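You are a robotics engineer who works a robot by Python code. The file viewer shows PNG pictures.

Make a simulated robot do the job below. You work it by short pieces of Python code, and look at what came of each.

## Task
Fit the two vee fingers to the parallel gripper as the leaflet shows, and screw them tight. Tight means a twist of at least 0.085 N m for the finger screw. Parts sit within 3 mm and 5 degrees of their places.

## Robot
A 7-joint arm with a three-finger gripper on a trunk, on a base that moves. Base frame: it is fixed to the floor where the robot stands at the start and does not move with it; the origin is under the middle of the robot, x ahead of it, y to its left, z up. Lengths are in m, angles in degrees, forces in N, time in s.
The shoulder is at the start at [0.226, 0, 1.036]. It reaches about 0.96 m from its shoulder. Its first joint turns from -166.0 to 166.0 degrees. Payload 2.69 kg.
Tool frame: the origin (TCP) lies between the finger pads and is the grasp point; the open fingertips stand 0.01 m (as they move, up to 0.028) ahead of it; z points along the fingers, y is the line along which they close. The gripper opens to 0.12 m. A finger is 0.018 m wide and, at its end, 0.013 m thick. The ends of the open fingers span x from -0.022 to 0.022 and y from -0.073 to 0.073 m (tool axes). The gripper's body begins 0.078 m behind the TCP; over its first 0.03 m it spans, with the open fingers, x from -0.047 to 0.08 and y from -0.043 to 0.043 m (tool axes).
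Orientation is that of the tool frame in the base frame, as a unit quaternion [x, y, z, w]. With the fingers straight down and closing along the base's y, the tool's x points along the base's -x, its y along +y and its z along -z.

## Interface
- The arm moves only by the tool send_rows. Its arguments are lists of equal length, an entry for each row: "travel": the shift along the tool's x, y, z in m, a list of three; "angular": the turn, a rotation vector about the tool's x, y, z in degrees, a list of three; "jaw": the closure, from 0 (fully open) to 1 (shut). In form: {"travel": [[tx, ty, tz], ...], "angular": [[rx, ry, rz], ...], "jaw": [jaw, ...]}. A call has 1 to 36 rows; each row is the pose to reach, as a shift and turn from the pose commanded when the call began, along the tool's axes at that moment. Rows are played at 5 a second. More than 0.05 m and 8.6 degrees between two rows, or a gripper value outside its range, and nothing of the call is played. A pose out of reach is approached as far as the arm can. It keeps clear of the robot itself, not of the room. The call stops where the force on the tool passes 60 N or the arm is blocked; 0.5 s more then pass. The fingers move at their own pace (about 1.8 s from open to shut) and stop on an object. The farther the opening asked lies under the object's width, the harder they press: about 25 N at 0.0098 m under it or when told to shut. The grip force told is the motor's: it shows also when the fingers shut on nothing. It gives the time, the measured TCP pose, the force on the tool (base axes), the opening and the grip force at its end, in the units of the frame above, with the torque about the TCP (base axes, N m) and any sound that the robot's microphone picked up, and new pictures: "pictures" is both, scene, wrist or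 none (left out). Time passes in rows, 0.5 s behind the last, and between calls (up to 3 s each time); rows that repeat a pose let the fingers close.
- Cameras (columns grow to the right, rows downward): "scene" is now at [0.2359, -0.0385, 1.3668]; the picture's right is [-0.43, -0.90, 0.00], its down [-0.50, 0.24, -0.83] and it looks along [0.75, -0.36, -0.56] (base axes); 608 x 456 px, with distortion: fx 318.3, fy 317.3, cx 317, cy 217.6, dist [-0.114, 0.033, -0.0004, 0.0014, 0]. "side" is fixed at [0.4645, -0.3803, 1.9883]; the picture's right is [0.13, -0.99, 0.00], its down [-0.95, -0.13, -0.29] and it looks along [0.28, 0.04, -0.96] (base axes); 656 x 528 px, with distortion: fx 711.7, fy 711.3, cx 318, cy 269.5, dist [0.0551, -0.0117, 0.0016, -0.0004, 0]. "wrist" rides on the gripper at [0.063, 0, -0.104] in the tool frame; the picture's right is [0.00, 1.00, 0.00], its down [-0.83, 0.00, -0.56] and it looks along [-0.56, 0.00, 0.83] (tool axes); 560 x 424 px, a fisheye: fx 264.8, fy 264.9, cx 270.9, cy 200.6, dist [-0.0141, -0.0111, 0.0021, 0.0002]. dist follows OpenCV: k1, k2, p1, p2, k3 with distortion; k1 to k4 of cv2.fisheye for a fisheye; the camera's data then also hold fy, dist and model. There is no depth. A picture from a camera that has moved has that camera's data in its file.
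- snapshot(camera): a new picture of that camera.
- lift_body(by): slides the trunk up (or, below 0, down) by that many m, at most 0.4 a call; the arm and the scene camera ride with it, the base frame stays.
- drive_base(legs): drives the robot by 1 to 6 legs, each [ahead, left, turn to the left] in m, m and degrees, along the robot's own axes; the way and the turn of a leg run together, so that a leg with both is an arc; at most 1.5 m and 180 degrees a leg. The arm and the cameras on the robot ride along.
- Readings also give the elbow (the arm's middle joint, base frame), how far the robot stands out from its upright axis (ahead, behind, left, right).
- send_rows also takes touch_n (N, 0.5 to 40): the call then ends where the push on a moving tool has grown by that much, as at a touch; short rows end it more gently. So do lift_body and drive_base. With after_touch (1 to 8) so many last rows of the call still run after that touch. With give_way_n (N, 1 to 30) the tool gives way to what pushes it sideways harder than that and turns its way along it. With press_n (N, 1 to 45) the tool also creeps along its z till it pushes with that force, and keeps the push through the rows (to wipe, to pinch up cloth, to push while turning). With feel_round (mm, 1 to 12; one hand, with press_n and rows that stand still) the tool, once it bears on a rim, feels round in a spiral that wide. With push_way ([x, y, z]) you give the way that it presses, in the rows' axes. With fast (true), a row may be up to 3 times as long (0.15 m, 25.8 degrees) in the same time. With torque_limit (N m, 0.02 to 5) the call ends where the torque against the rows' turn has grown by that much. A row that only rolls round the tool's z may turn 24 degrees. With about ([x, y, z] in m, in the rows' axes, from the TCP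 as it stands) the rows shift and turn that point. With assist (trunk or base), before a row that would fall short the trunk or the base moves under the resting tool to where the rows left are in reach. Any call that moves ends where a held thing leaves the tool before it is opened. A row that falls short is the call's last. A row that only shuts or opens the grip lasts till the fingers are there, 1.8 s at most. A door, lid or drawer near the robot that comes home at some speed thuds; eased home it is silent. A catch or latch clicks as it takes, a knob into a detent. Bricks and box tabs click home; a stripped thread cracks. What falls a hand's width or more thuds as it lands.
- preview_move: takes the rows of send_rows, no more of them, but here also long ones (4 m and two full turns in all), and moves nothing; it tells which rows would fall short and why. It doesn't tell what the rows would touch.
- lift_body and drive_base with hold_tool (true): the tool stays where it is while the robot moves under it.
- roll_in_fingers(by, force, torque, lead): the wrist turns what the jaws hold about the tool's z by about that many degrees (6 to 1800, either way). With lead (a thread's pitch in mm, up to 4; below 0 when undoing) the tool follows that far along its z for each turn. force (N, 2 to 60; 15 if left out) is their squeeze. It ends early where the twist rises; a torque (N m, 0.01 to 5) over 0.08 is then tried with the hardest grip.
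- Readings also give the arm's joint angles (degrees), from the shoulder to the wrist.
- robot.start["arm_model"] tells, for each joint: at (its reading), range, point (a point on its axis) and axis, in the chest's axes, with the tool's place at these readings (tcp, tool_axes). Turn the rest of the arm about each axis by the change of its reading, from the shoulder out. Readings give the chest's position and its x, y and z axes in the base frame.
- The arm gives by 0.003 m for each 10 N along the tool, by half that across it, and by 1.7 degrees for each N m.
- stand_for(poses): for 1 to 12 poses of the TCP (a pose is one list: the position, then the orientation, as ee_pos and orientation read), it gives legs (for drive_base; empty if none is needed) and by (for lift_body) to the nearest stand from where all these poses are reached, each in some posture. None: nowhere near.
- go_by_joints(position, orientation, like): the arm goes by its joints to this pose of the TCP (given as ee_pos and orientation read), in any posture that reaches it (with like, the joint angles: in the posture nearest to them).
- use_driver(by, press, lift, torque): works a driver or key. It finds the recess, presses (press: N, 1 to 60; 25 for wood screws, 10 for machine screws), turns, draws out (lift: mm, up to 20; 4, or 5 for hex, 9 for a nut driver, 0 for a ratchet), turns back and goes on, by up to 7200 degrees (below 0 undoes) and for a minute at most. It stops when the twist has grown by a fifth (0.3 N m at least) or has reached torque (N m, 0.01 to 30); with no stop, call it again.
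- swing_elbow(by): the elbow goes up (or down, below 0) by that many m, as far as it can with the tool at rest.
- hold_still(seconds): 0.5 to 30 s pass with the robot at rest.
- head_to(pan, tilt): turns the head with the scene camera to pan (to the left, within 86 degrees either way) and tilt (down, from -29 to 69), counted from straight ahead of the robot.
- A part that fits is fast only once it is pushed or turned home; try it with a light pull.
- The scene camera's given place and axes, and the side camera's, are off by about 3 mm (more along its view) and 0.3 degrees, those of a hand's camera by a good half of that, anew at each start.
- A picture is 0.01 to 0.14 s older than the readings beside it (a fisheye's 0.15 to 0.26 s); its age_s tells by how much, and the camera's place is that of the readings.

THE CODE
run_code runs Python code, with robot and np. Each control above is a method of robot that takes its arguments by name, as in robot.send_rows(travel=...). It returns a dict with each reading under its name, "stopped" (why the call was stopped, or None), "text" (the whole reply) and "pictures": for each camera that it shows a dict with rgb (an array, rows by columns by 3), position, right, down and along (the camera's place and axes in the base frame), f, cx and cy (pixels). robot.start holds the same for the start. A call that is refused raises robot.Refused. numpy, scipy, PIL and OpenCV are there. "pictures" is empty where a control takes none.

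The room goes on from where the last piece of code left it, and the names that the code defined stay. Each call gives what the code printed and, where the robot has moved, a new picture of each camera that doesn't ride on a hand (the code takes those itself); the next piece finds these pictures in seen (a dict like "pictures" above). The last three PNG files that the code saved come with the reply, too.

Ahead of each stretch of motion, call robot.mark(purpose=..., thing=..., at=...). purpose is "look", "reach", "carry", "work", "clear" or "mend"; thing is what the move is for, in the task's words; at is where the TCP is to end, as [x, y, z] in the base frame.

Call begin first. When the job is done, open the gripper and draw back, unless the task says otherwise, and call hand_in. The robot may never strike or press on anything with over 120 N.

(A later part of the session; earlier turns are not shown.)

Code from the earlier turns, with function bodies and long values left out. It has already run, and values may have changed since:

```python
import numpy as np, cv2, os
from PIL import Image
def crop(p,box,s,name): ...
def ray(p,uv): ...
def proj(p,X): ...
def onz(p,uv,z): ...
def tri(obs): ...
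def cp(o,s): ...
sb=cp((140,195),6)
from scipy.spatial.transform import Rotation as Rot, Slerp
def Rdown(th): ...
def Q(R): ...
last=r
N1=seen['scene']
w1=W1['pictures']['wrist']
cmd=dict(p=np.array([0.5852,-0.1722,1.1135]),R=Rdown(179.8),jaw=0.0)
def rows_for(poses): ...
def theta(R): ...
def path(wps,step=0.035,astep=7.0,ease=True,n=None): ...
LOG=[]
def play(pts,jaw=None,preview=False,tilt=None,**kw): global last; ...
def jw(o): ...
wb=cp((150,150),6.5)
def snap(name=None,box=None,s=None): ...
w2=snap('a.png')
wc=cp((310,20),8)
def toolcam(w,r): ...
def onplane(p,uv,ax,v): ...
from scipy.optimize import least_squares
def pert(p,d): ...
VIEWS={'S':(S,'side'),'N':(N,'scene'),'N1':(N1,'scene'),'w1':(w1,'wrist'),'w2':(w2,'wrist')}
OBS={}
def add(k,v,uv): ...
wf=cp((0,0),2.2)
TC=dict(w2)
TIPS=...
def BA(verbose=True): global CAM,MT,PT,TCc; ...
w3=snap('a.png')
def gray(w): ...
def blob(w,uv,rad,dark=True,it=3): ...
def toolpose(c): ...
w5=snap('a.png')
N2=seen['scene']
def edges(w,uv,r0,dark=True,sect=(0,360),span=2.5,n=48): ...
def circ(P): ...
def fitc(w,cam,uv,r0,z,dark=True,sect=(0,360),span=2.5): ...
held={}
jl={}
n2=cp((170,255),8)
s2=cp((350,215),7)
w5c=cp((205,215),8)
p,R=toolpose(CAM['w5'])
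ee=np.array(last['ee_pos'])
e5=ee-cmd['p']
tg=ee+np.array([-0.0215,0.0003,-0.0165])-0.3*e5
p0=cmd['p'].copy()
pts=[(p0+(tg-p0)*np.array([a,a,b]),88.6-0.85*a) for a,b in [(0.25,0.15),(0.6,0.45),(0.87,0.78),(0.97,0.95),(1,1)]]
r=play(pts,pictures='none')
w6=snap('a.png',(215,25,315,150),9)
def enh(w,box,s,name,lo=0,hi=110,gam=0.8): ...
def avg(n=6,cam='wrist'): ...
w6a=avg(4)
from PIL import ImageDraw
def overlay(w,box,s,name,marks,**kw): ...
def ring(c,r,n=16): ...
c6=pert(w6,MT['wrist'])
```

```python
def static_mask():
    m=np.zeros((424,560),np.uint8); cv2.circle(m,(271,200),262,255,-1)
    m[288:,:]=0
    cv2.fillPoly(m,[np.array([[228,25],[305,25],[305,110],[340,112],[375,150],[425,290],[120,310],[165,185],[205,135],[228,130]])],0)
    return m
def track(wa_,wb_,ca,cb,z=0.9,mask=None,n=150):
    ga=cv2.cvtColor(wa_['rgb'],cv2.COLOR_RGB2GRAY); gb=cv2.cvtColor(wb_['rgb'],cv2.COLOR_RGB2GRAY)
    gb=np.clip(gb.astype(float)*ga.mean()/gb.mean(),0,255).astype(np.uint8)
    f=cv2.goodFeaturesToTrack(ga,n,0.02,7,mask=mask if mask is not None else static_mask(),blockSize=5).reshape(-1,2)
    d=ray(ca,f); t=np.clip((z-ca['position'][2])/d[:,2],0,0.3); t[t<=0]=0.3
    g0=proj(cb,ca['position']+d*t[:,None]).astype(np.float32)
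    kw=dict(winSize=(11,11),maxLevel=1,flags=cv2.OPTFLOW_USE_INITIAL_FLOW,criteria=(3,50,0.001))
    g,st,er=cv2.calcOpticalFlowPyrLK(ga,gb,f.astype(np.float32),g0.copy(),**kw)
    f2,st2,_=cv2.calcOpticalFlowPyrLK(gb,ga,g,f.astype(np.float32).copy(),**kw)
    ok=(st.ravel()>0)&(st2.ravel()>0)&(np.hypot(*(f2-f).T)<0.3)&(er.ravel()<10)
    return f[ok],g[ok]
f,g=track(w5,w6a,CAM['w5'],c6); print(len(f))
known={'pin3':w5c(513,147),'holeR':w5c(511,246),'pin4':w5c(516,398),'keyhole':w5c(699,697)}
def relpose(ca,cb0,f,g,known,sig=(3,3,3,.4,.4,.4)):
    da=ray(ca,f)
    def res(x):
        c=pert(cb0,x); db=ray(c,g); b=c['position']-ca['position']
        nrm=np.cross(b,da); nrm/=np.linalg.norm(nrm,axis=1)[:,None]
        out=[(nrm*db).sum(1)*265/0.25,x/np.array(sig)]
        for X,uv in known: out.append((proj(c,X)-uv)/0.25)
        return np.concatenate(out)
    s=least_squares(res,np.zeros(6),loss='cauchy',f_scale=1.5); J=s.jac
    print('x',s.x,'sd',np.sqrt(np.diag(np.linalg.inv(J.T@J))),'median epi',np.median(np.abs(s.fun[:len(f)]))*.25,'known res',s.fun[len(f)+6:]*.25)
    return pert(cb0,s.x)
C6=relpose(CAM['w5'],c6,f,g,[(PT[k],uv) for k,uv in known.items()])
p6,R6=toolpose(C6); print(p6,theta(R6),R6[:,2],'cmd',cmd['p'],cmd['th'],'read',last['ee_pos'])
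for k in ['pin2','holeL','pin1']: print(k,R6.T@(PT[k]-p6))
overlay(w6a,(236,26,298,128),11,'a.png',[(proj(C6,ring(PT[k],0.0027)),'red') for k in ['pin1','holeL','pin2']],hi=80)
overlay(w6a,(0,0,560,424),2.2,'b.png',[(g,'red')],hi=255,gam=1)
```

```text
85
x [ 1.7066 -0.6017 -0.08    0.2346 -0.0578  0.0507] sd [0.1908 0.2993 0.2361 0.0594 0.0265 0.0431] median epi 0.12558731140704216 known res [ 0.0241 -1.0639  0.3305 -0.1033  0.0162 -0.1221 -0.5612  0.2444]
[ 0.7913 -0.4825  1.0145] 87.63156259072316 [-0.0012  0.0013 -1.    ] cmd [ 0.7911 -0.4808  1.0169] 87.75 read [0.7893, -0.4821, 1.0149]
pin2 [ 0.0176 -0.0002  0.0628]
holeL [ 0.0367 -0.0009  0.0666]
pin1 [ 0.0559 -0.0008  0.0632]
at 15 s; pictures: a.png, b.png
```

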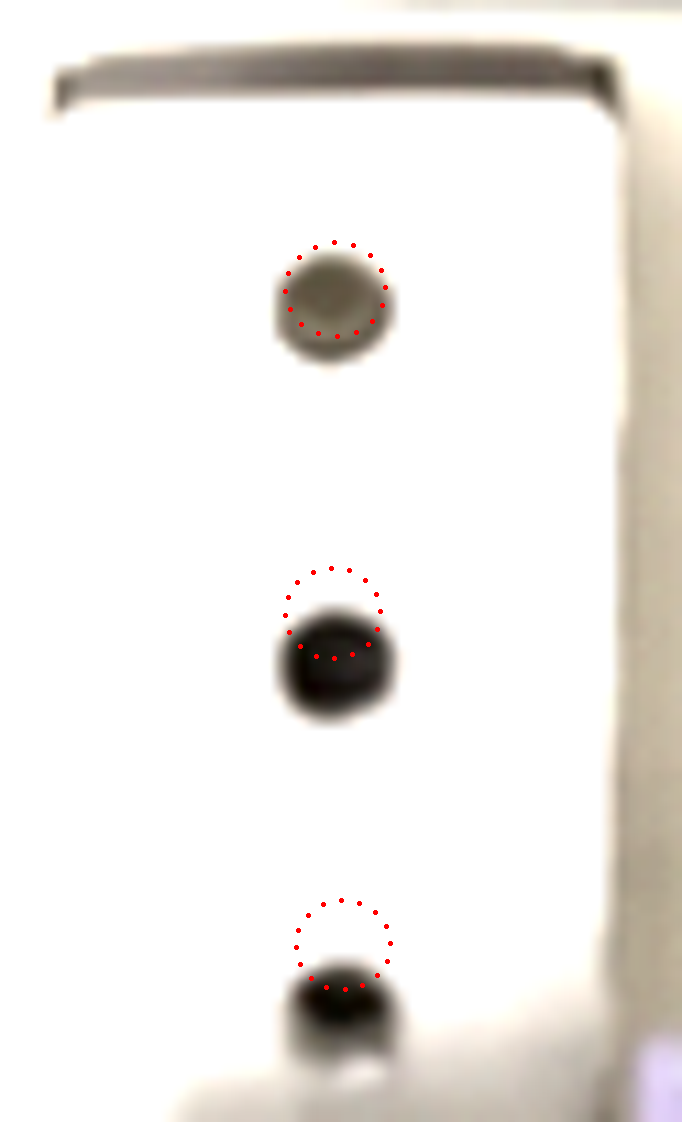

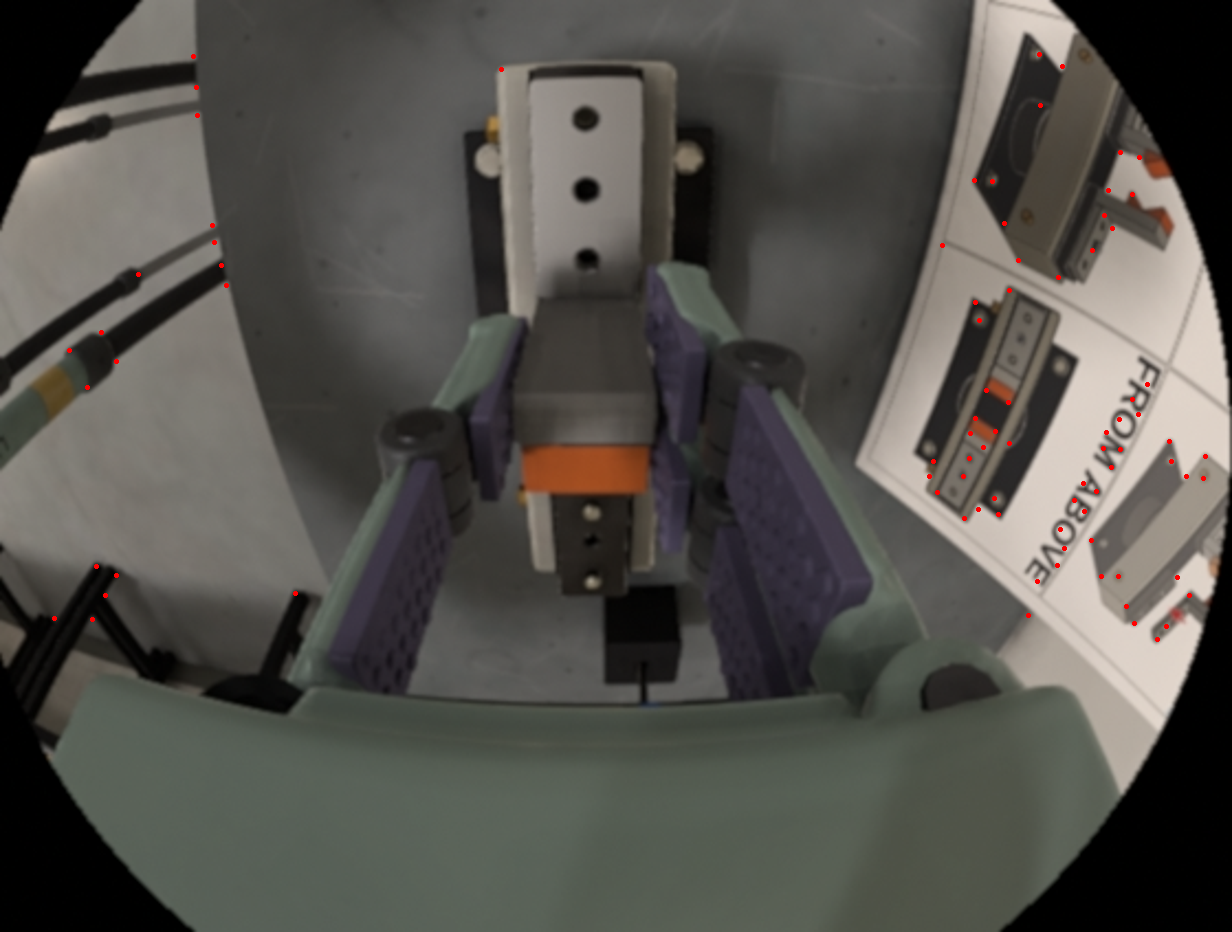

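```python
p0=cmd['p'].copy(); dx=cmd['R']@np.array([0.0005,0,0])
robot.mark(purpose="carry",thing="first vee finger",at=(p0+dx+[0,0,-0.0095]).tolist())
pts=[(p0+dx+[0,0,-d],cmd['th']) for d in [0.002,0.004,0.006,0.0075,0.009,0.010,0.011,0.012]]
pre=dict(cmd)
r=play(pts,touch_n=3,pictures='none'); print(r['text'])
w7=avg(3); r7=r
enh(w7,(215,25,315,150),9,'a.png',hi=200,gam=1)
crop(robot.snapshot(camera='scene')['pictures']['scene'],(170,255,315,380),8,'b.png')
```

```text
STOPPED stopped in row 8: the force on the tool changed by as much as was asked; the commanded pose now lies on the row's line, as far along as the tool got
t 16.7 ee [0.7895, -0.4809, 1.0059] err mm [0. 0. 0.] rot err [-0.   -0.16 -0.02] F [0.7, -0.2, 0.7] M [0.07, 0.07, 0.01] open 0.028 grip 25.3 q [70.5, 110.2, -69.5, 115.1, -62.8, 98.7, -37.5]
time_s: 16.7
ee_pos: [0.7895, -0.4809, 1.0059]
orientation: [0.721, 0.693, 0.001, 0.001]
ft_force: [0.7, -0.2, 0.7]
moment: [0.07, 0.07, 0.01]
opening: 0.028
grip_force: 25.3
joint angles: [70.5, 110.2, -69.5, 115.1, -62.8, 98.7, -37.5]
elbow: [0.5392, -0.7313, 1.1736]
joints allow a turn about the tool's z of: [40.0, -140.0]
trunk travel left (down, up): [-0.613, 0.0]
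robot x, y, heading: [0.1731, -0.4261, -0.2]
stands out: [0.669, 0.306, 0.306, 0.377]
chest position: [0.2982, -0.4264, 1.037]
chest axes: [[1.0, -0.0039, 0.0001], [0.0039, 1.0, 0.0], [-0.0001, 0.0, 1.0]]
head pan, tilt: [-25.7, 33.9]
stopped in row 8: the force on the tool changed by as much as was asked; the commanded pose now lies on the row's line, as far along as the tool got
at 17 s; pictures: scene, side, a.png, b.png
```

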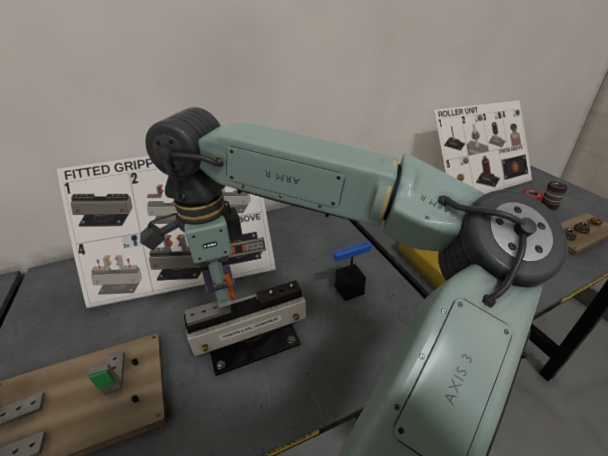

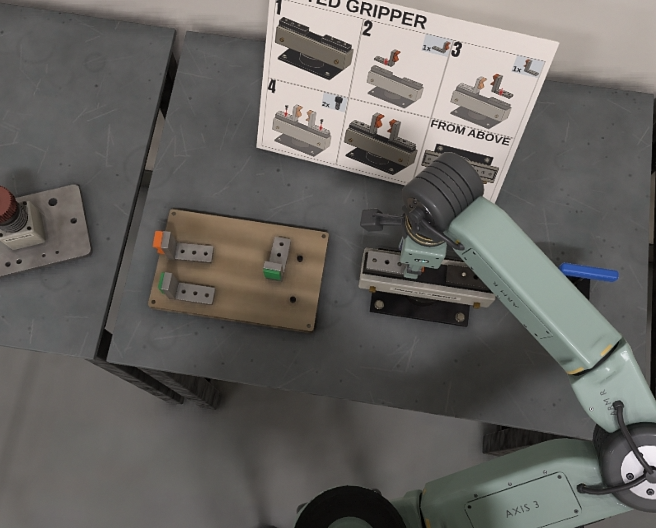

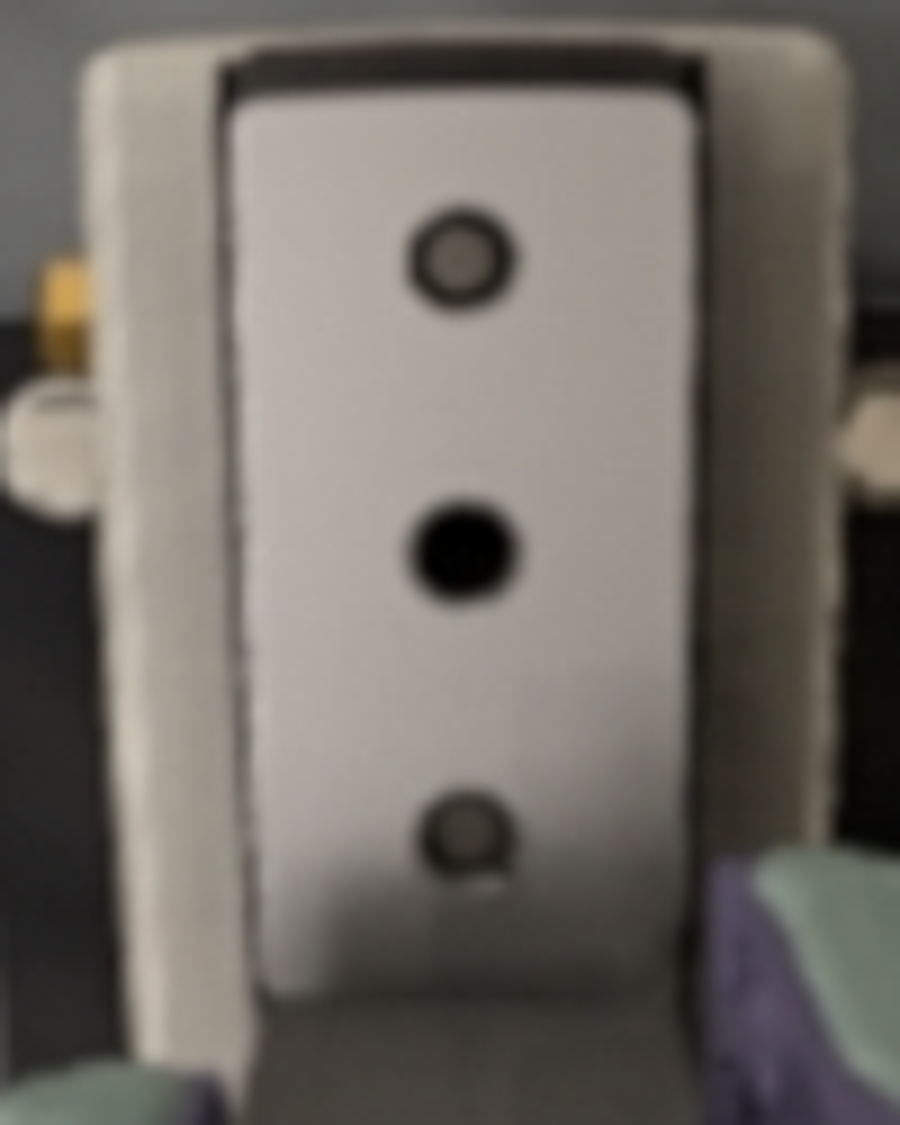

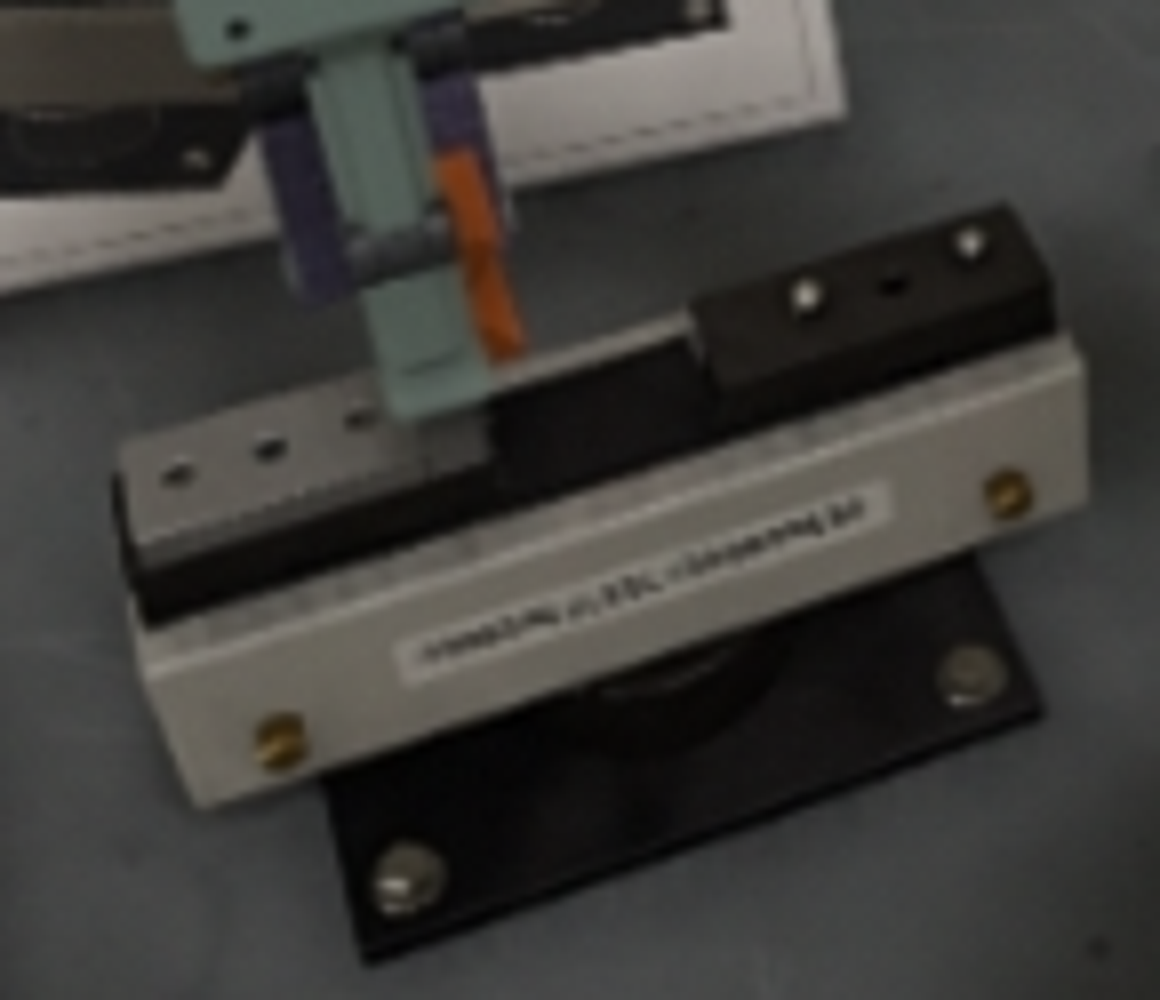

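```python
cmd['p']=np.array([0.7911,-0.4803,1.0068])
robot.mark(purpose="clear",thing="first vee finger",at=[0.791,-0.478,1.055])
p0=cmd['p'].copy()
pts=[(p0,87.75),(p0+[0,0,0.008],87.75),(p0+[0,0,0.028],87.75),(p0+[0,0.002,0.050],87.75)]
r=play(pts,jw(0.042),pictures='none')
w8=avg(3); r8=r; c8=dict(cmd)
robot.mark(purpose="reach",thing="second vee finger",at=[0.7917,-0.100,0.982])
pts=path([([0.791,-0.42,1.064],88),([0.7915,-0.18,1.02],91),([0.7917,-0.100,0.982],91.8)],step=0.042)
r=play(pts+[pts[-1]],pictures='none')
w9=avg(3); r9=r; c9=dict(cmd)
crop(w8,(0,0,560,424),2.2,'a.png'); crop(w9,(0,0,560,424),2.2,'b.png')
```

```text
t 18.2 ee [0.789, -0.4767, 1.0597] err mm [-2.1  1.6  2.9] rot err [-0.08 -0.08 -0.1 ] F [0.4, -0.1, 0.5] M [0.0, -0.03, 0.01] open 0.0418 grip 0.1 q [69.5, 113.7, -65.1, 109.9, -58.5, 103.0, -38.5]
t 21.0 ee [0.7919, -0.1008, 0.9811] err mm [ 0.2 -0.8 -0.9] rot err [-0.08  0.24 -0.34] F [0.1, 0.2, 0.1] M [-0.02, 0.02, -0.03] open 0.0418 grip 0.0 q [10.4, 112.2, -83.7, 93.9, -67.2, 94.5, -6.2]
at 21 s; pictures: scene, side, a.png, b.png
```

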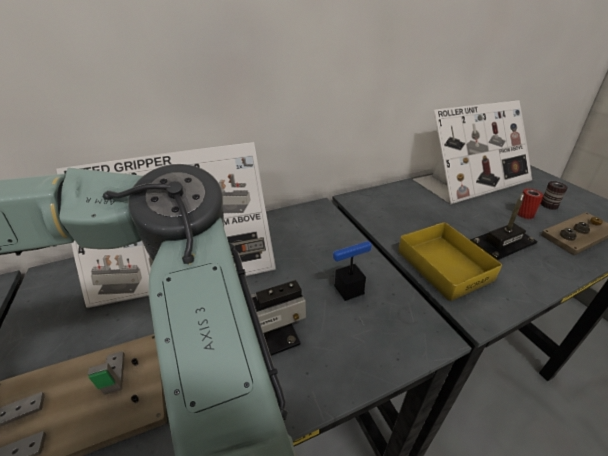

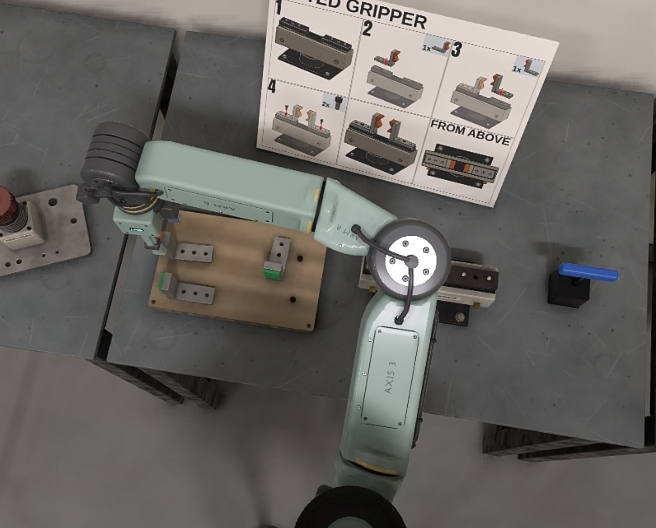

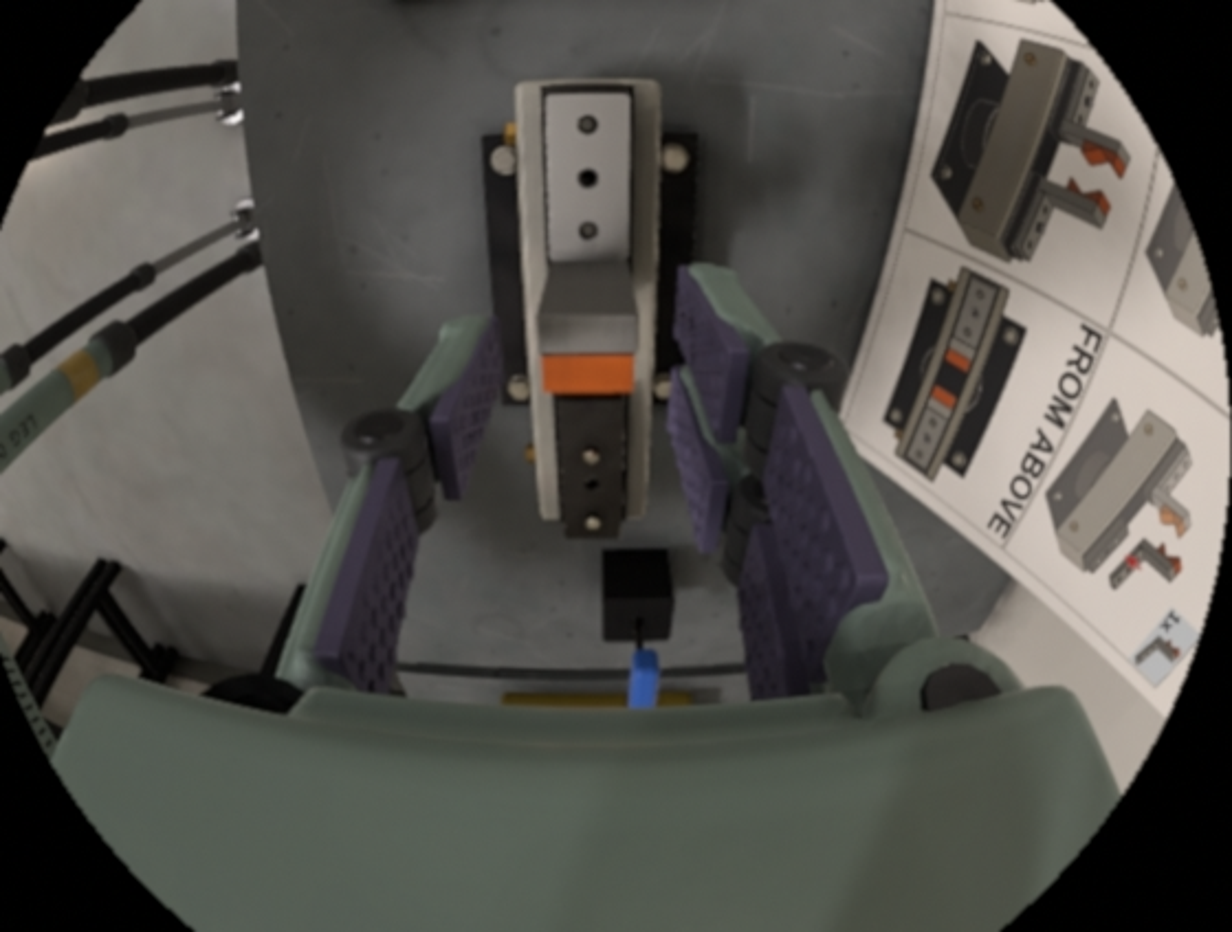

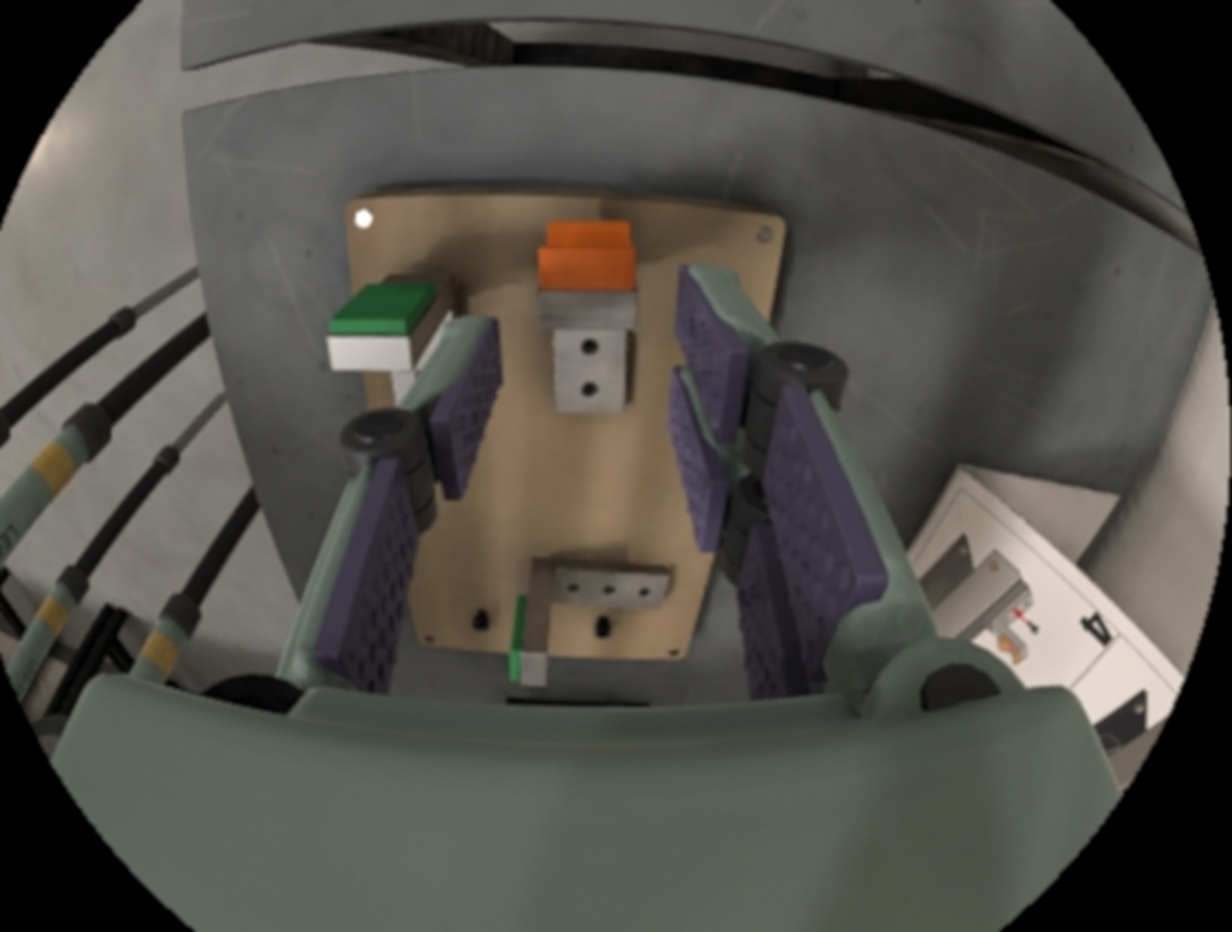

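```python
enh(w9,(225,90,310,195),10,'a.png',hi=220,gam=1)
enh(w8,(215,30,320,255),5.5,'b.png',hi=220,gam=0.9)
enh(w9,(185,240,320,320),9,'c.png',hi=160,gam=0.9)
```

```text
at 21 s; pictures: a.png, b.png, c.png
```

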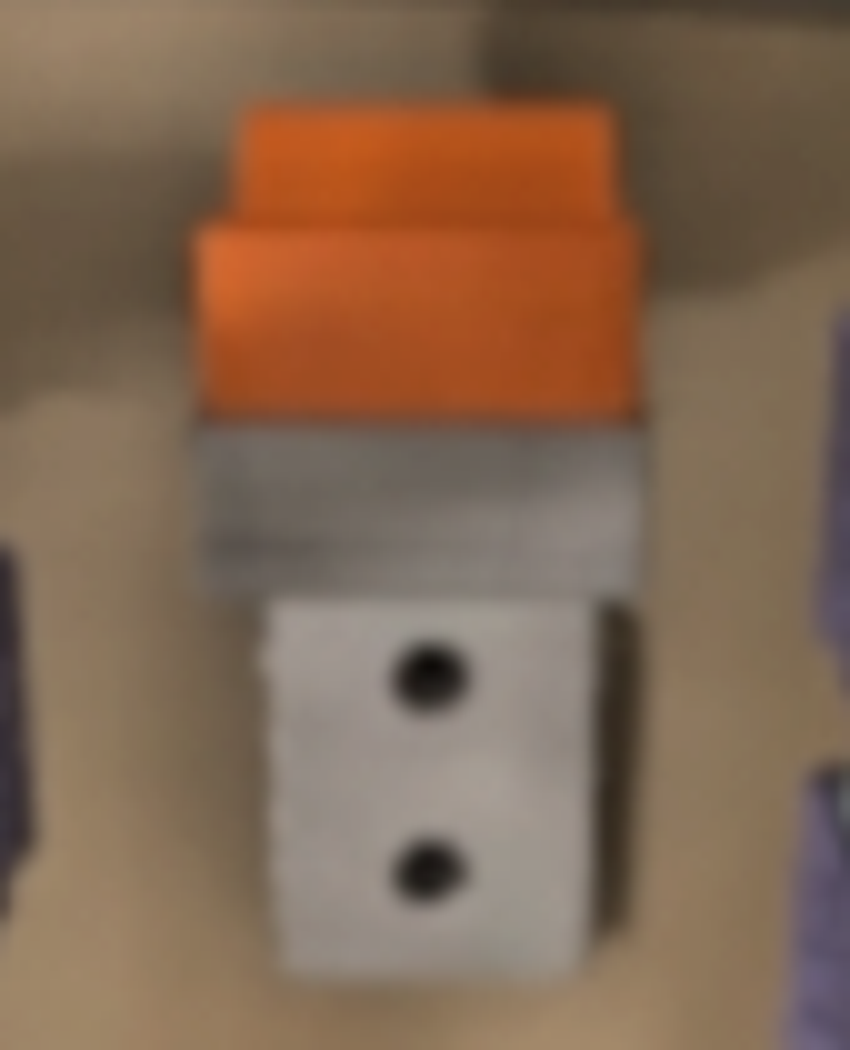

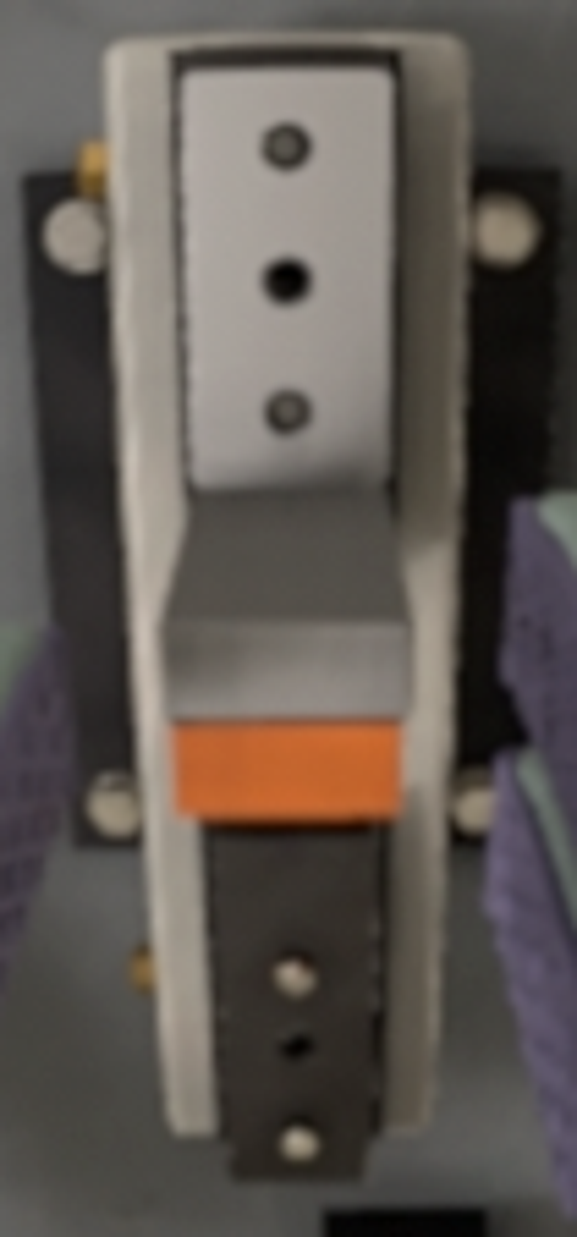

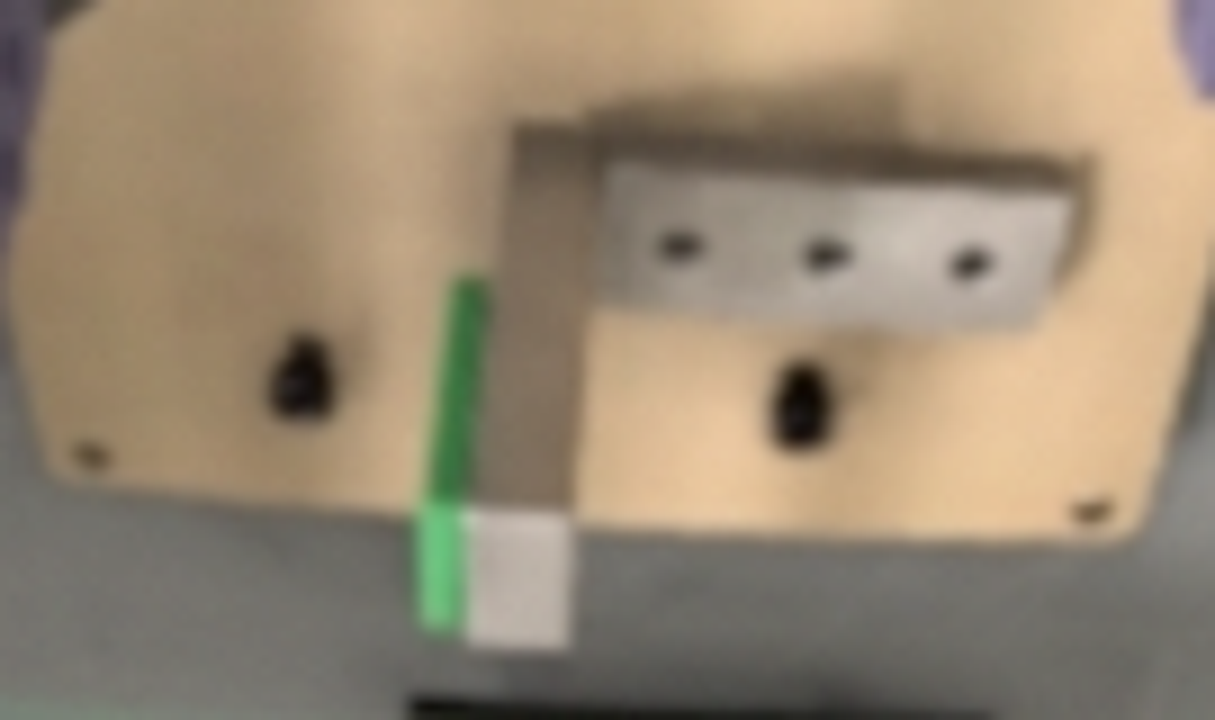

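```python
def wview(w,c,r,k=0.25):
    Rm=Rot.from_quat(r['orientation']).as_matrix()
    R=Rot.from_rotvec(0.6*Rot.from_matrix(Rm@c['R'].T).as_rotvec()).as_matrix()@c['R']
    p=(1-k)*np.array(c['p'])+k*np.array(r['ee_pos'])
    q=dict(w); q.update(position=p+R@TC['position'],right=R@TC['right'],down=R@TC['down'],along=R@TC['along']); return q
for i,(c,rr) in enumerate(LOG): print(i,c['p'],c['th'],rr['ee_pos'])
c7=dict(p=np.array([0.7911,-0.4803,1.0068]),R=Rdown(87.75))
c1=dict(p=np.array([0.5852,-0.1722,1.1135]),R=Rdown(179.8)); r1=dict(ee_pos=[0.5848,-0.1722,1.1143],orientation=[0.002,1,0,0])
for v,w,c,rr in [('w1',w1,c1,r1),('w2',w2,*LOG[0]),('w3',w3,*LOG[1]),('w5',w5,*LOG[3]),('w7',w7,c7,r7),('w8',w8,c8,r8),('w9',w9,c9,r9)]:
    VIEWS[v]=(wview(w,c,rr),'wrist')
a9=cp((225,90),10); b8=cp((215,30),5.5); c9c=cp((185,240),9)
def cw(v): return pert(VIEWS[v][0],MT['wrist'])
for k,uv in dict(A2=(430,677),A3=(428,870)).items():
    o=fitc(w9,cw('w9'),a9(*uv),3.6,0.8735,span=2); print(k,o); add(k,'w9',o[0])
add('trayNR','w9',c9c(90,456)); add('trayFR','w9',c9c(1091,511))
add('trayNL','w9',wf(363,218)); add('trayNL','S',sb(80,640)); add('trayNL','w1',wb(1155,139))
add('trayFL','w9',wf(764,234)); add('trayFL','S',sb(203,110)); add('trayFL','w3',wf(990,340)); add('trayFL','w2',wf(921,273))
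add('Ao_n','w9',a9(194,228));add('Ao_f','w9',a9(642,222)); add('Ao_n','w2',wc(1199,185)); add('Ao_f','w2',wc(1232,483)); add('Ao_n','S',sb(78,310)); add('Ao_f','S',sb(92,215))
add('At_n','w9',a9(200,597));add('At_f','w9',a9(641,596)); add('At_n','w2',wc(980,184)); add('At_f','w2',wc(1020,503))
for k,uv,u7 in [('Lh3',(286,146),held['h3'][0]),('Lh2',(287,280),held['h2'][0]),('Lh1',(287,411),held['h1'][0])]:
    o=fitc(w8,cw('w8'),b8(*uv),4.5,0.956,span=1.6); add(k,'w8',o[0]); o7=fitc(w7,cw('w7'),u7,5.9,0.956,span=1.6); add(k,'w7',o7[0]); print(k,o,o7)
for k,uv in dict(Lh3=(178,474),Lh2=(270,448),Lh1=(361,419)).items(): add(k,'N1',n2(*uv))
for k,uv in dict(pin3=(294,975),holeR=(296,1046),pin4=(299,1142),boltL=(77,235),boltR=(114,806)).items(): add(k,'w8',b8(*uv))
add('keyhole','w8',wf(639,622))
w5b2=cp((190,20),5)
add('Lo_n','w8',b8(179,817));add('Lo_f','w8',b8(400,816)); add('Lo_n','w7',w5b2(240,1022)); add('Lo_f','w7',w5b2(522,1021))
add('Lt_n','w8',b8(164,623));add('Lt_f','w8',b8(409,622)); add('Lt_n','w7',w5b2(217,793)); add('Lt_f','w7',w5b2(541,792))
import inspect
SIGV=np.array([.8,.8,.8,.12,.12,.12])
def BA(verbose=True,show=None):
    global CAM,PT,MT,TCc
    vs=list(VIEWS); ks=[k for k in OBS if len(OBS[k])>=2]
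    X0=np.array([tri([(VIEWS[v][0],uv) for v,uv in OBS[k].items()])[0] for k in ks])
    ms=['side','scene','wrist']; sig={'side':[3,3,5,.3,.3,.3],'scene':[3,3,5,.3,.3,.3],'wrist':[1.7,1.7,3,.2,.2,.2]}
    IDX={v:[i for i,k in enumerate(ks) if v in OBS[k]] for v in vs}; UV={v:np.array([OBS[ks[i]][v] for i in IDX[v]]) for v in vs}
    def un(x):
        m={n:x[6*i:6*i+6] for i,n in enumerate(ms)}; o=18
        e={v:x[o+6*i:o+6*i+6] for i,v in enumerate(vs)}; o+=6*len(vs)
        return m,e,x[o:o+2],X0+x[o+2:].reshape(-1,3)*1e-3
    def res(x):
        m,e,t,X=un(x); out=[m[n]/sig[n] for n in ms]
        for v in vs:
            p,kind=VIEWS[v]
            out.append(e[v]/(SIGV if kind!='side' else .01))
            if IDX[v]: out.append(((proj(pert(p,m[kind]+e[v]),X[IDX[v]]).reshape(-1,2)-UV[v])/0.25).ravel())
        c=pert(TC,m['wrist'])
        u=proj(c,[[x_,s*(0.02725+t[0]*1e-3),0.028+t[1]*1e-3] for _,x_,s in TIPS])
        out.append(((u-np.array([q[0] for q in TIPS]))/1.2).ravel()); out.append(t/[1.5,1.])
        D=dict(zip(ks,X))
        for a_,b_ in SAMEXY:
            if a_ in D and b_ in D: out.append((D[a_]-D[b_])[:2]/0.0003)
        for a_,b_ in SAMEZ:
            if a_ in D and b_ in D: out.append([(D[a_]-D[b_])[2]/0.0002])
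        return np.concatenate(out)
    s=least_squares(res,np.zeros(18+6*len(vs)+2+3*len(ks)),loss='soft_l1',f_scale=2,max_nfev=25)
    MT,e,t,X=un(s.x); PT=dict(zip(ks,X)); CAM={v:pert(VIEWS[v][0],MT[VIEWS[v][1]]+e[v]) for v in vs}; TCc=pert(TC,MT['wrist'])
    if verbose:
        print('cost',s.cost,'tips',t); print(MT); print({v:np.round(e[v],2).tolist() for v in vs if v!='S'}); print('cam in tool',TCc['position'])
        for k in ks:
            if show is None or k in show: print(k,PT[k],round(max(np.abs(proj(CAM[v],PT[k])-uv).max() for v,uv in OBS[k].items()),2))
SAMEXY=[('Lh3','pin1'),('Lh2','holeL'),('Lh1','pin2')]
SAMEZ=[('Lh1','Lh2'),('Lh2','Lh3'),('A1','A2'),('A2','A3'),('A2','B_h2'),('B_h1','B_h2'),('B_h3','B_h2'),('holeL','holeR'),('pin1','pin2'),('pin3','pin4'),('Lo_n','Lo_f'),('Lt_n','Lt_f'),('Ao_n','Ao_f'),('At_n','At_f'),('trayNR','trayFR'),('trayNL','trayFL'),('trayNL','trayNR')]
BA()
p,R=toolpose(CAM['w9']); print(p,theta(R),R[:,2])
for k in ['A1','A2','A3','Ao_n','Ao_f','At_n','At_f']: print(k,R.T@(PT[k]-p))
print('green top',onz(CAM['w9'],wf(410,336),0.928),onz(CAM['w9'],wf(411,368),0.928))
```

```text
0 [ 0.826  -0.2235  0.985 ] 165.3 [0.8261, -0.224, 0.9806]
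1 [ 0.8184 -0.225   0.9294] 165.4 [0.8158, -0.2245, 0.9288]
2 [ 0.82   -0.2241  0.9254] 165.4 [0.8196, -0.2245, 0.9254]
3 [ 0.812 -0.48   1.035] 88.59999999999998 [0.8128, -0.4816, 1.0327]
4 [ 0.7911 -0.4808  1.0169] 87.75 [0.7893, -0.4821, 1.0149]
5 [ 0.7895 -0.4809  1.0059] 87.75 [0.7895, -0.4809, 1.0059]
6 [ 0.7911 -0.4783  1.0568] 87.75 [0.789, -0.4767, 1.0597]
7 [ 0.7917 -0.1     0.982 ] 91.8 [0.7919, -0.1008, 0.9811]
A2 (array([267.5538, 157.3888]), array([ 0.7927, -0.1355,  0.8735]), np.float64(0.006177848028949709), np.float64(7.262676207731353e-05))
A3 (array([267.4641, 176.7117]), array([ 0.7932, -0.1547,  0.8735]), np.float64(0.005948716997734527), np.float64(0.0001301644900847431))
Lh3 (array([266.5918,  56.2305]), array([ 0.7919, -0.4265,  0.956 ]), np.float64(0.006582745012936106), np.float64(2.956076005948578e-05)) (array([265.7629,  53.4024]), array([ 0.7921, -0.4252,  0.956 ]), np.float64(0.006585610630192799), np.float64(3.8233308827625275e-05))
Lh2 (array([266.7253,  80.7342]), array([ 0.7913, -0.4457,  0.956 ]), np.float64(0.00625315229995892), np.float64(5.424728824340713e-05)) (array([266.0818,  85.9396]), array([ 0.7916, -0.4443,  0.956 ]), np.float64(0.006506178596582815), np.float64(4.240334027366317e-05))
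Lh1 (array([266.9127, 104.4542]), array([ 0.7908, -0.4646,  0.956 ]), np.float64(0.006547757091339901), np.float64(7.729384264121941e-05)) (array([266.3896, 117.3871]), array([ 0.7911, -0.4634,  0.956 ]), np.float64(0.006381234500328645), np.float64(0.00014067489767046352))
cost 66.5075379129774 tips [0.6835 0.1809]
{'side': array([ 0.7149, -0.9959, -0.4402, -0.2239,  0.1289,  0.0411]), 'scene': array([ 0.1858, -2.0248, -5.6849, -0.0676,  0.0621, -0.0181]), 'wrist': array([ 1.9851,  1.3616,  6.2131,  0.0897,  0.2923, -0.0502])}
{'N': [-0.09, -0.02, 0.16, -0.01, 0.02, -0.0], 'N1': [0.1, -0.12, -0.29, -0.0, -0.01, 0.0], 'w1': [0.36, 0.02, 0.49, -0.04, 0.05, 0.04], 'w2': [0.43, -0.91, 1.04, 0.09, 0.05, -0.12], 'w3': [0.01, 0.14, -1.49, -0.01, -0.11, -0.03], 'w5': [-0.26, 0.17, 0.56, -0.09, 0.07, -0.03], 'w7': [0.28, 0.81, 0.16, 0.05, -0.0, -0.04], 'w8': [0.18, -0.16, -0.99, 0.03, 0.03, 0.16], 'w9': [0.03, 0.19, 0.37, 0.0, 0.04, 0.02]}
cam in tool [ 0.0595  0.0014 -0.1008]
B_h1 [ 0.8027 -0.2198  0.8756] 0.18
B_h2 [ 0.7843 -0.215   0.8755] 0.16
B_h3 [ 0.766  -0.2103  0.8755] 0.41
trayNR [ 0.6974 -0.3368  0.8676] 0.43
trayFR [ 0.8509 -0.341   0.8676] 0.48
A3 [ 0.7933 -0.1535  0.8754] 0.2
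A2 [ 0.7927 -0.1345  0.8755] 0.19
A1 [ 0.7922 -0.1154  0.8754] 0.17
Bo_l [ 0.8335 -0.2413  0.9298] 0.46
Bo_r [ 0.8402 -0.216   0.9294] 0.47
pin1 [ 0.7926 -0.4256  0.9534] 0.24
holeL [ 0.7917 -0.4447  0.9495] 0.27
pin2 [ 0.7915 -0.4638  0.9535] 0.23
pin3 [ 0.7884 -0.5612  0.9544] 0.2
holeR [ 0.788  -0.5806  0.9494] 0.3
pin4 [ 0.7877 -0.5996  0.9544] 0.31
boltL [ 0.7492 -0.4454  0.8595] 0.21
boltR [ 0.7455 -0.5772  0.86  ] 0.43
keyhole [ 0.8143 -0.7449  0.8987] 0.43
H5h3 [ 0.8128 -0.4261  0.9836] 0.08
H5h2 [ 0.8126 -0.4451  0.9837] 0.13
H5h1 [ 0.8123 -0.4639  0.9841] 0.1
trayNL [ 0.7038 -0.0831  0.8677] 0.18
trayFL [ 0.858  -0.0868  0.8677] 0.16
Ao_n [ 0.7778 -0.0809  0.93  ] 0.33
Ao_f [ 0.8042 -0.0798  0.93  ] 0.32
At_n [ 0.7781 -0.1049  0.9296] 0.04
At_f [ 0.8054 -0.104   0.9296] 0.24
Lh3 [ 0.7926 -0.4258  0.9577] 0.2
Lh2 [ 0.792  -0.4448  0.9576] 0.13
Lh1 [ 0.7915 -0.4636  0.9576] 0.11
Lo_n [ 0.7773 -0.4981  1.0118] 0.58
Lo_f [ 0.8033 -0.499   1.0118] 0.22
Lt_n [ 0.7776 -0.4745  1.0106] 0.32
Lt_f [ 0.8046 -0.4754  1.0106] 0.35
[ 0.7919 -0.1006  0.9816] 91.60311941701116 [-0.0018 -0.0008 -1.    ]
A1 [-0.0148  0.0001  0.1061]
A2 [-0.0339  0.0001  0.1061]
A3 [-0.0529  0.0002  0.1062]
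Ao_n [ 0.02   -0.0134  0.0516]
Ao_f [0.0205 0.013  0.0516]
At_n [-0.0039 -0.0138  0.052 ]
At_f [-0.0038  0.0135  0.052 ]
green top [ 0.7393 -0.108   0.928 ] [ 0.7384 -0.1186  0.928 ]
at 21 s; pictures: none, as the robot has not moved
```

```python
tg=np.array([0.7917,-0.0982,0.9254])
robot.mark(purpose="reach",thing="second vee finger",at=tg.tolist())
pts=path([([0.7917,-0.0985,0.955],91.8),(tg,91.8)],step=0.02)
r=play(pts+[pts[-1],pts[-1]],[jw(0.042)]*(len(pts)-1)+[jw(0.038),jw(0.034),1.0],pictures='none')
w10=avg(3); r10=r; c10=dict(cmd)
enh(w10,(205,105,330,260),7.5,'a.png',hi=220,gam=1)
```

```text
t 23.2 ee [0.7919, -0.0985, 0.9241] err mm [ 0.2 -0.3 -1.3] rot err [-0.08  0.24 -0.34] F [0.5, -1.1, -0.1] M [-0.01, 0.04, 0.0] open 0.0282 grip 25.1 q [10.4, 108.4, -87.9, 97.4, -71.3, 89.7, -4.4]
at 23 s; pictures: scene, side, a.png
```

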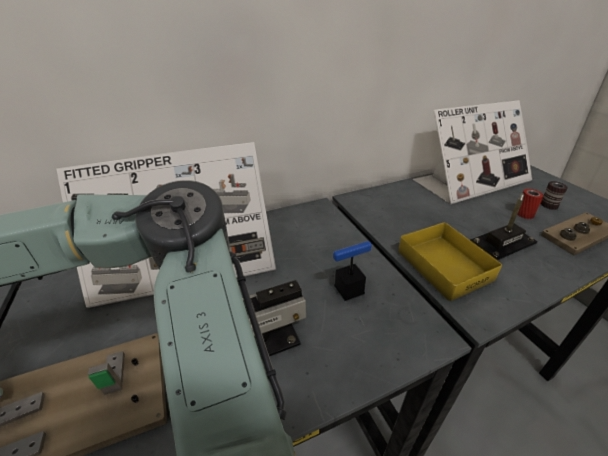

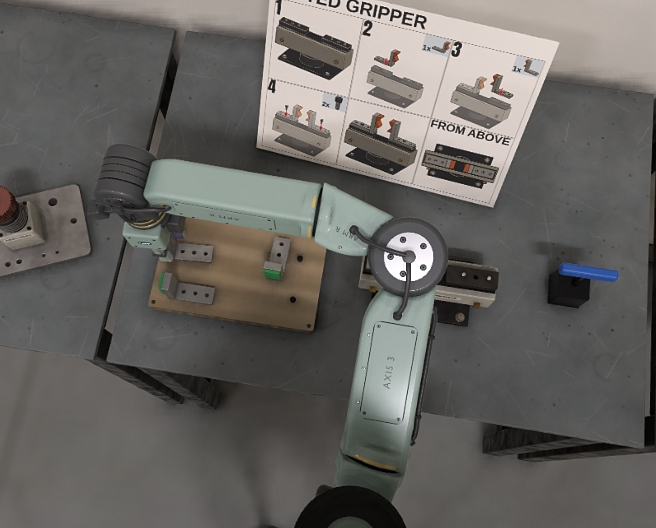

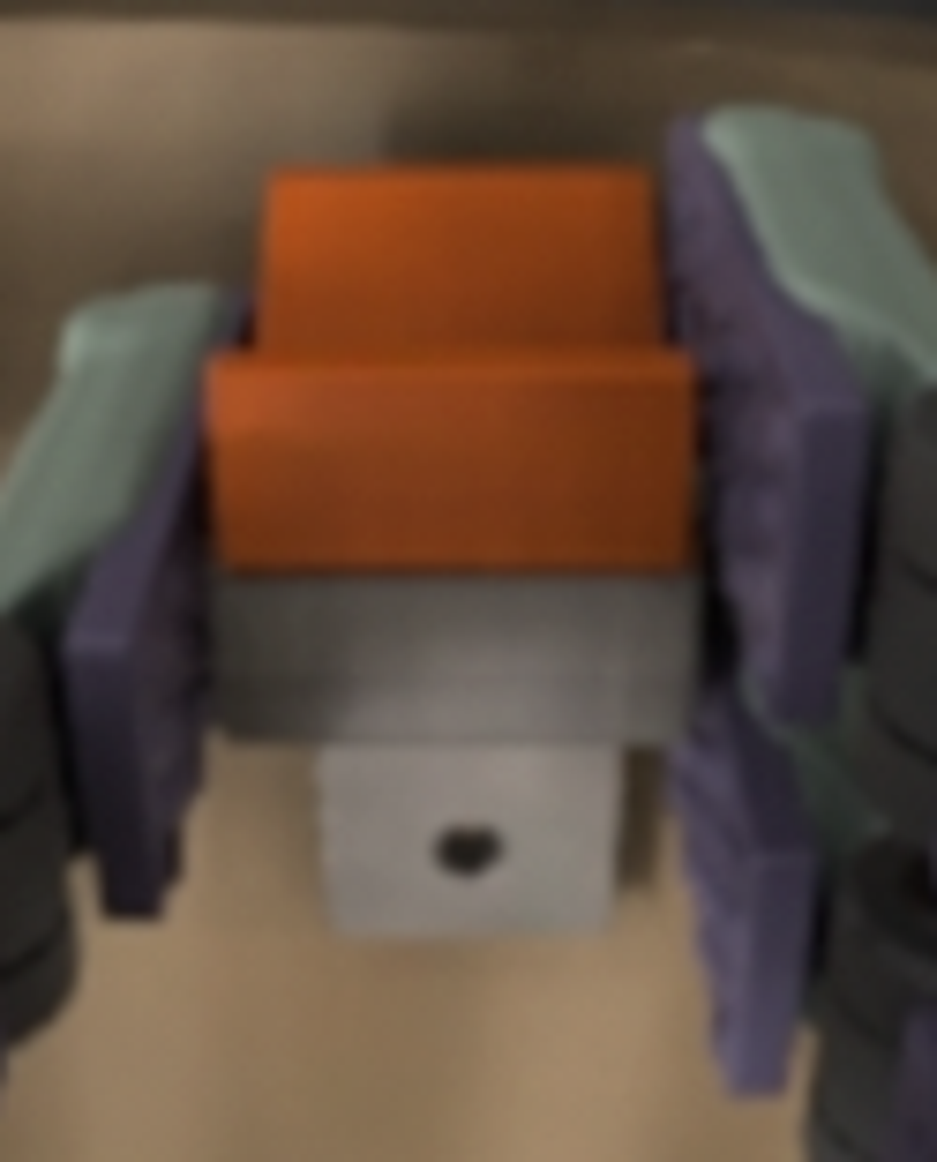

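```python
a10=cp((205,105),7.5)
o=fitc(w10,TCc,a10(467,850),3.9,0.0503,span=2); print('h3 in tool',o)
for uv in [(205,355),(697,352)]: print(onz(TCc,a10(*uv),-0.0043))
for uv in [(222,741),(694,742)]: print(onz(TCc,a10(*uv),-0.004))
for uv in [(330,935),(611,931)]: print(onz(TCc,a10(*uv),0.0503))
tg=np.array([0.7891,-0.5446,1.019])
robot.mark(purpose="carry",thing="second vee finger",at=tg.tolist())
p0=cmd['p'].copy()
pts=path([(p0+[0,0,0.025],91.8),(p0+[0,-0.04,0.10],91.4),([0.790,-0.33,1.088],89.8),([0.789,-0.51,1.088],88.8),([0.7891,-0.5446,1.055],88.6),(tg,88.6)],step=0.036)
print(len(pts)); 
r=play(pts+[pts[-1]],pictures='none')
w11=avg(3); r11=r; c11=dict(cmd); N3=avg(4,'scene'); S3=avg(4,'side')
crop(w11,(0,0,560,424),2.2,'a.png'); crop(N3,(170,235,325,360),8,'b.png'); crop(S3,(350,215,510,335),7,'c.png')
```

```text
h3 in tool (array([266.9068, 218.0132]), array([-0.0562,  0.0001,  0.0503]), np.float64(0.0057255949693462834), np.float64(0.000161916653064223))
[ 0.0184 -0.0133 -0.0043]
[ 0.0186  0.0127 -0.0043]
[-0.0065 -0.014  -0.004 ]
[-0.0065  0.014  -0.004 ]
[-0.0668 -0.0136  0.0503]
[-0.0661  0.0143  0.0503]
18
t 27.2 ee [0.7893, -0.5466, 1.0191] err mm [ 0.2 -2.   0.1] rot err [-0.32  0.   -0.06] F [-0.3, 0.0, -0.5] M [0.04, 0.04, 0.01] open 0.0282 grip 24.8 q [76.0, 106.3, -66.7, 111.6, -65.6, 104.6, -46.7]
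at 27 s; pictures: scene, side, a.png, b.png, c.png
```

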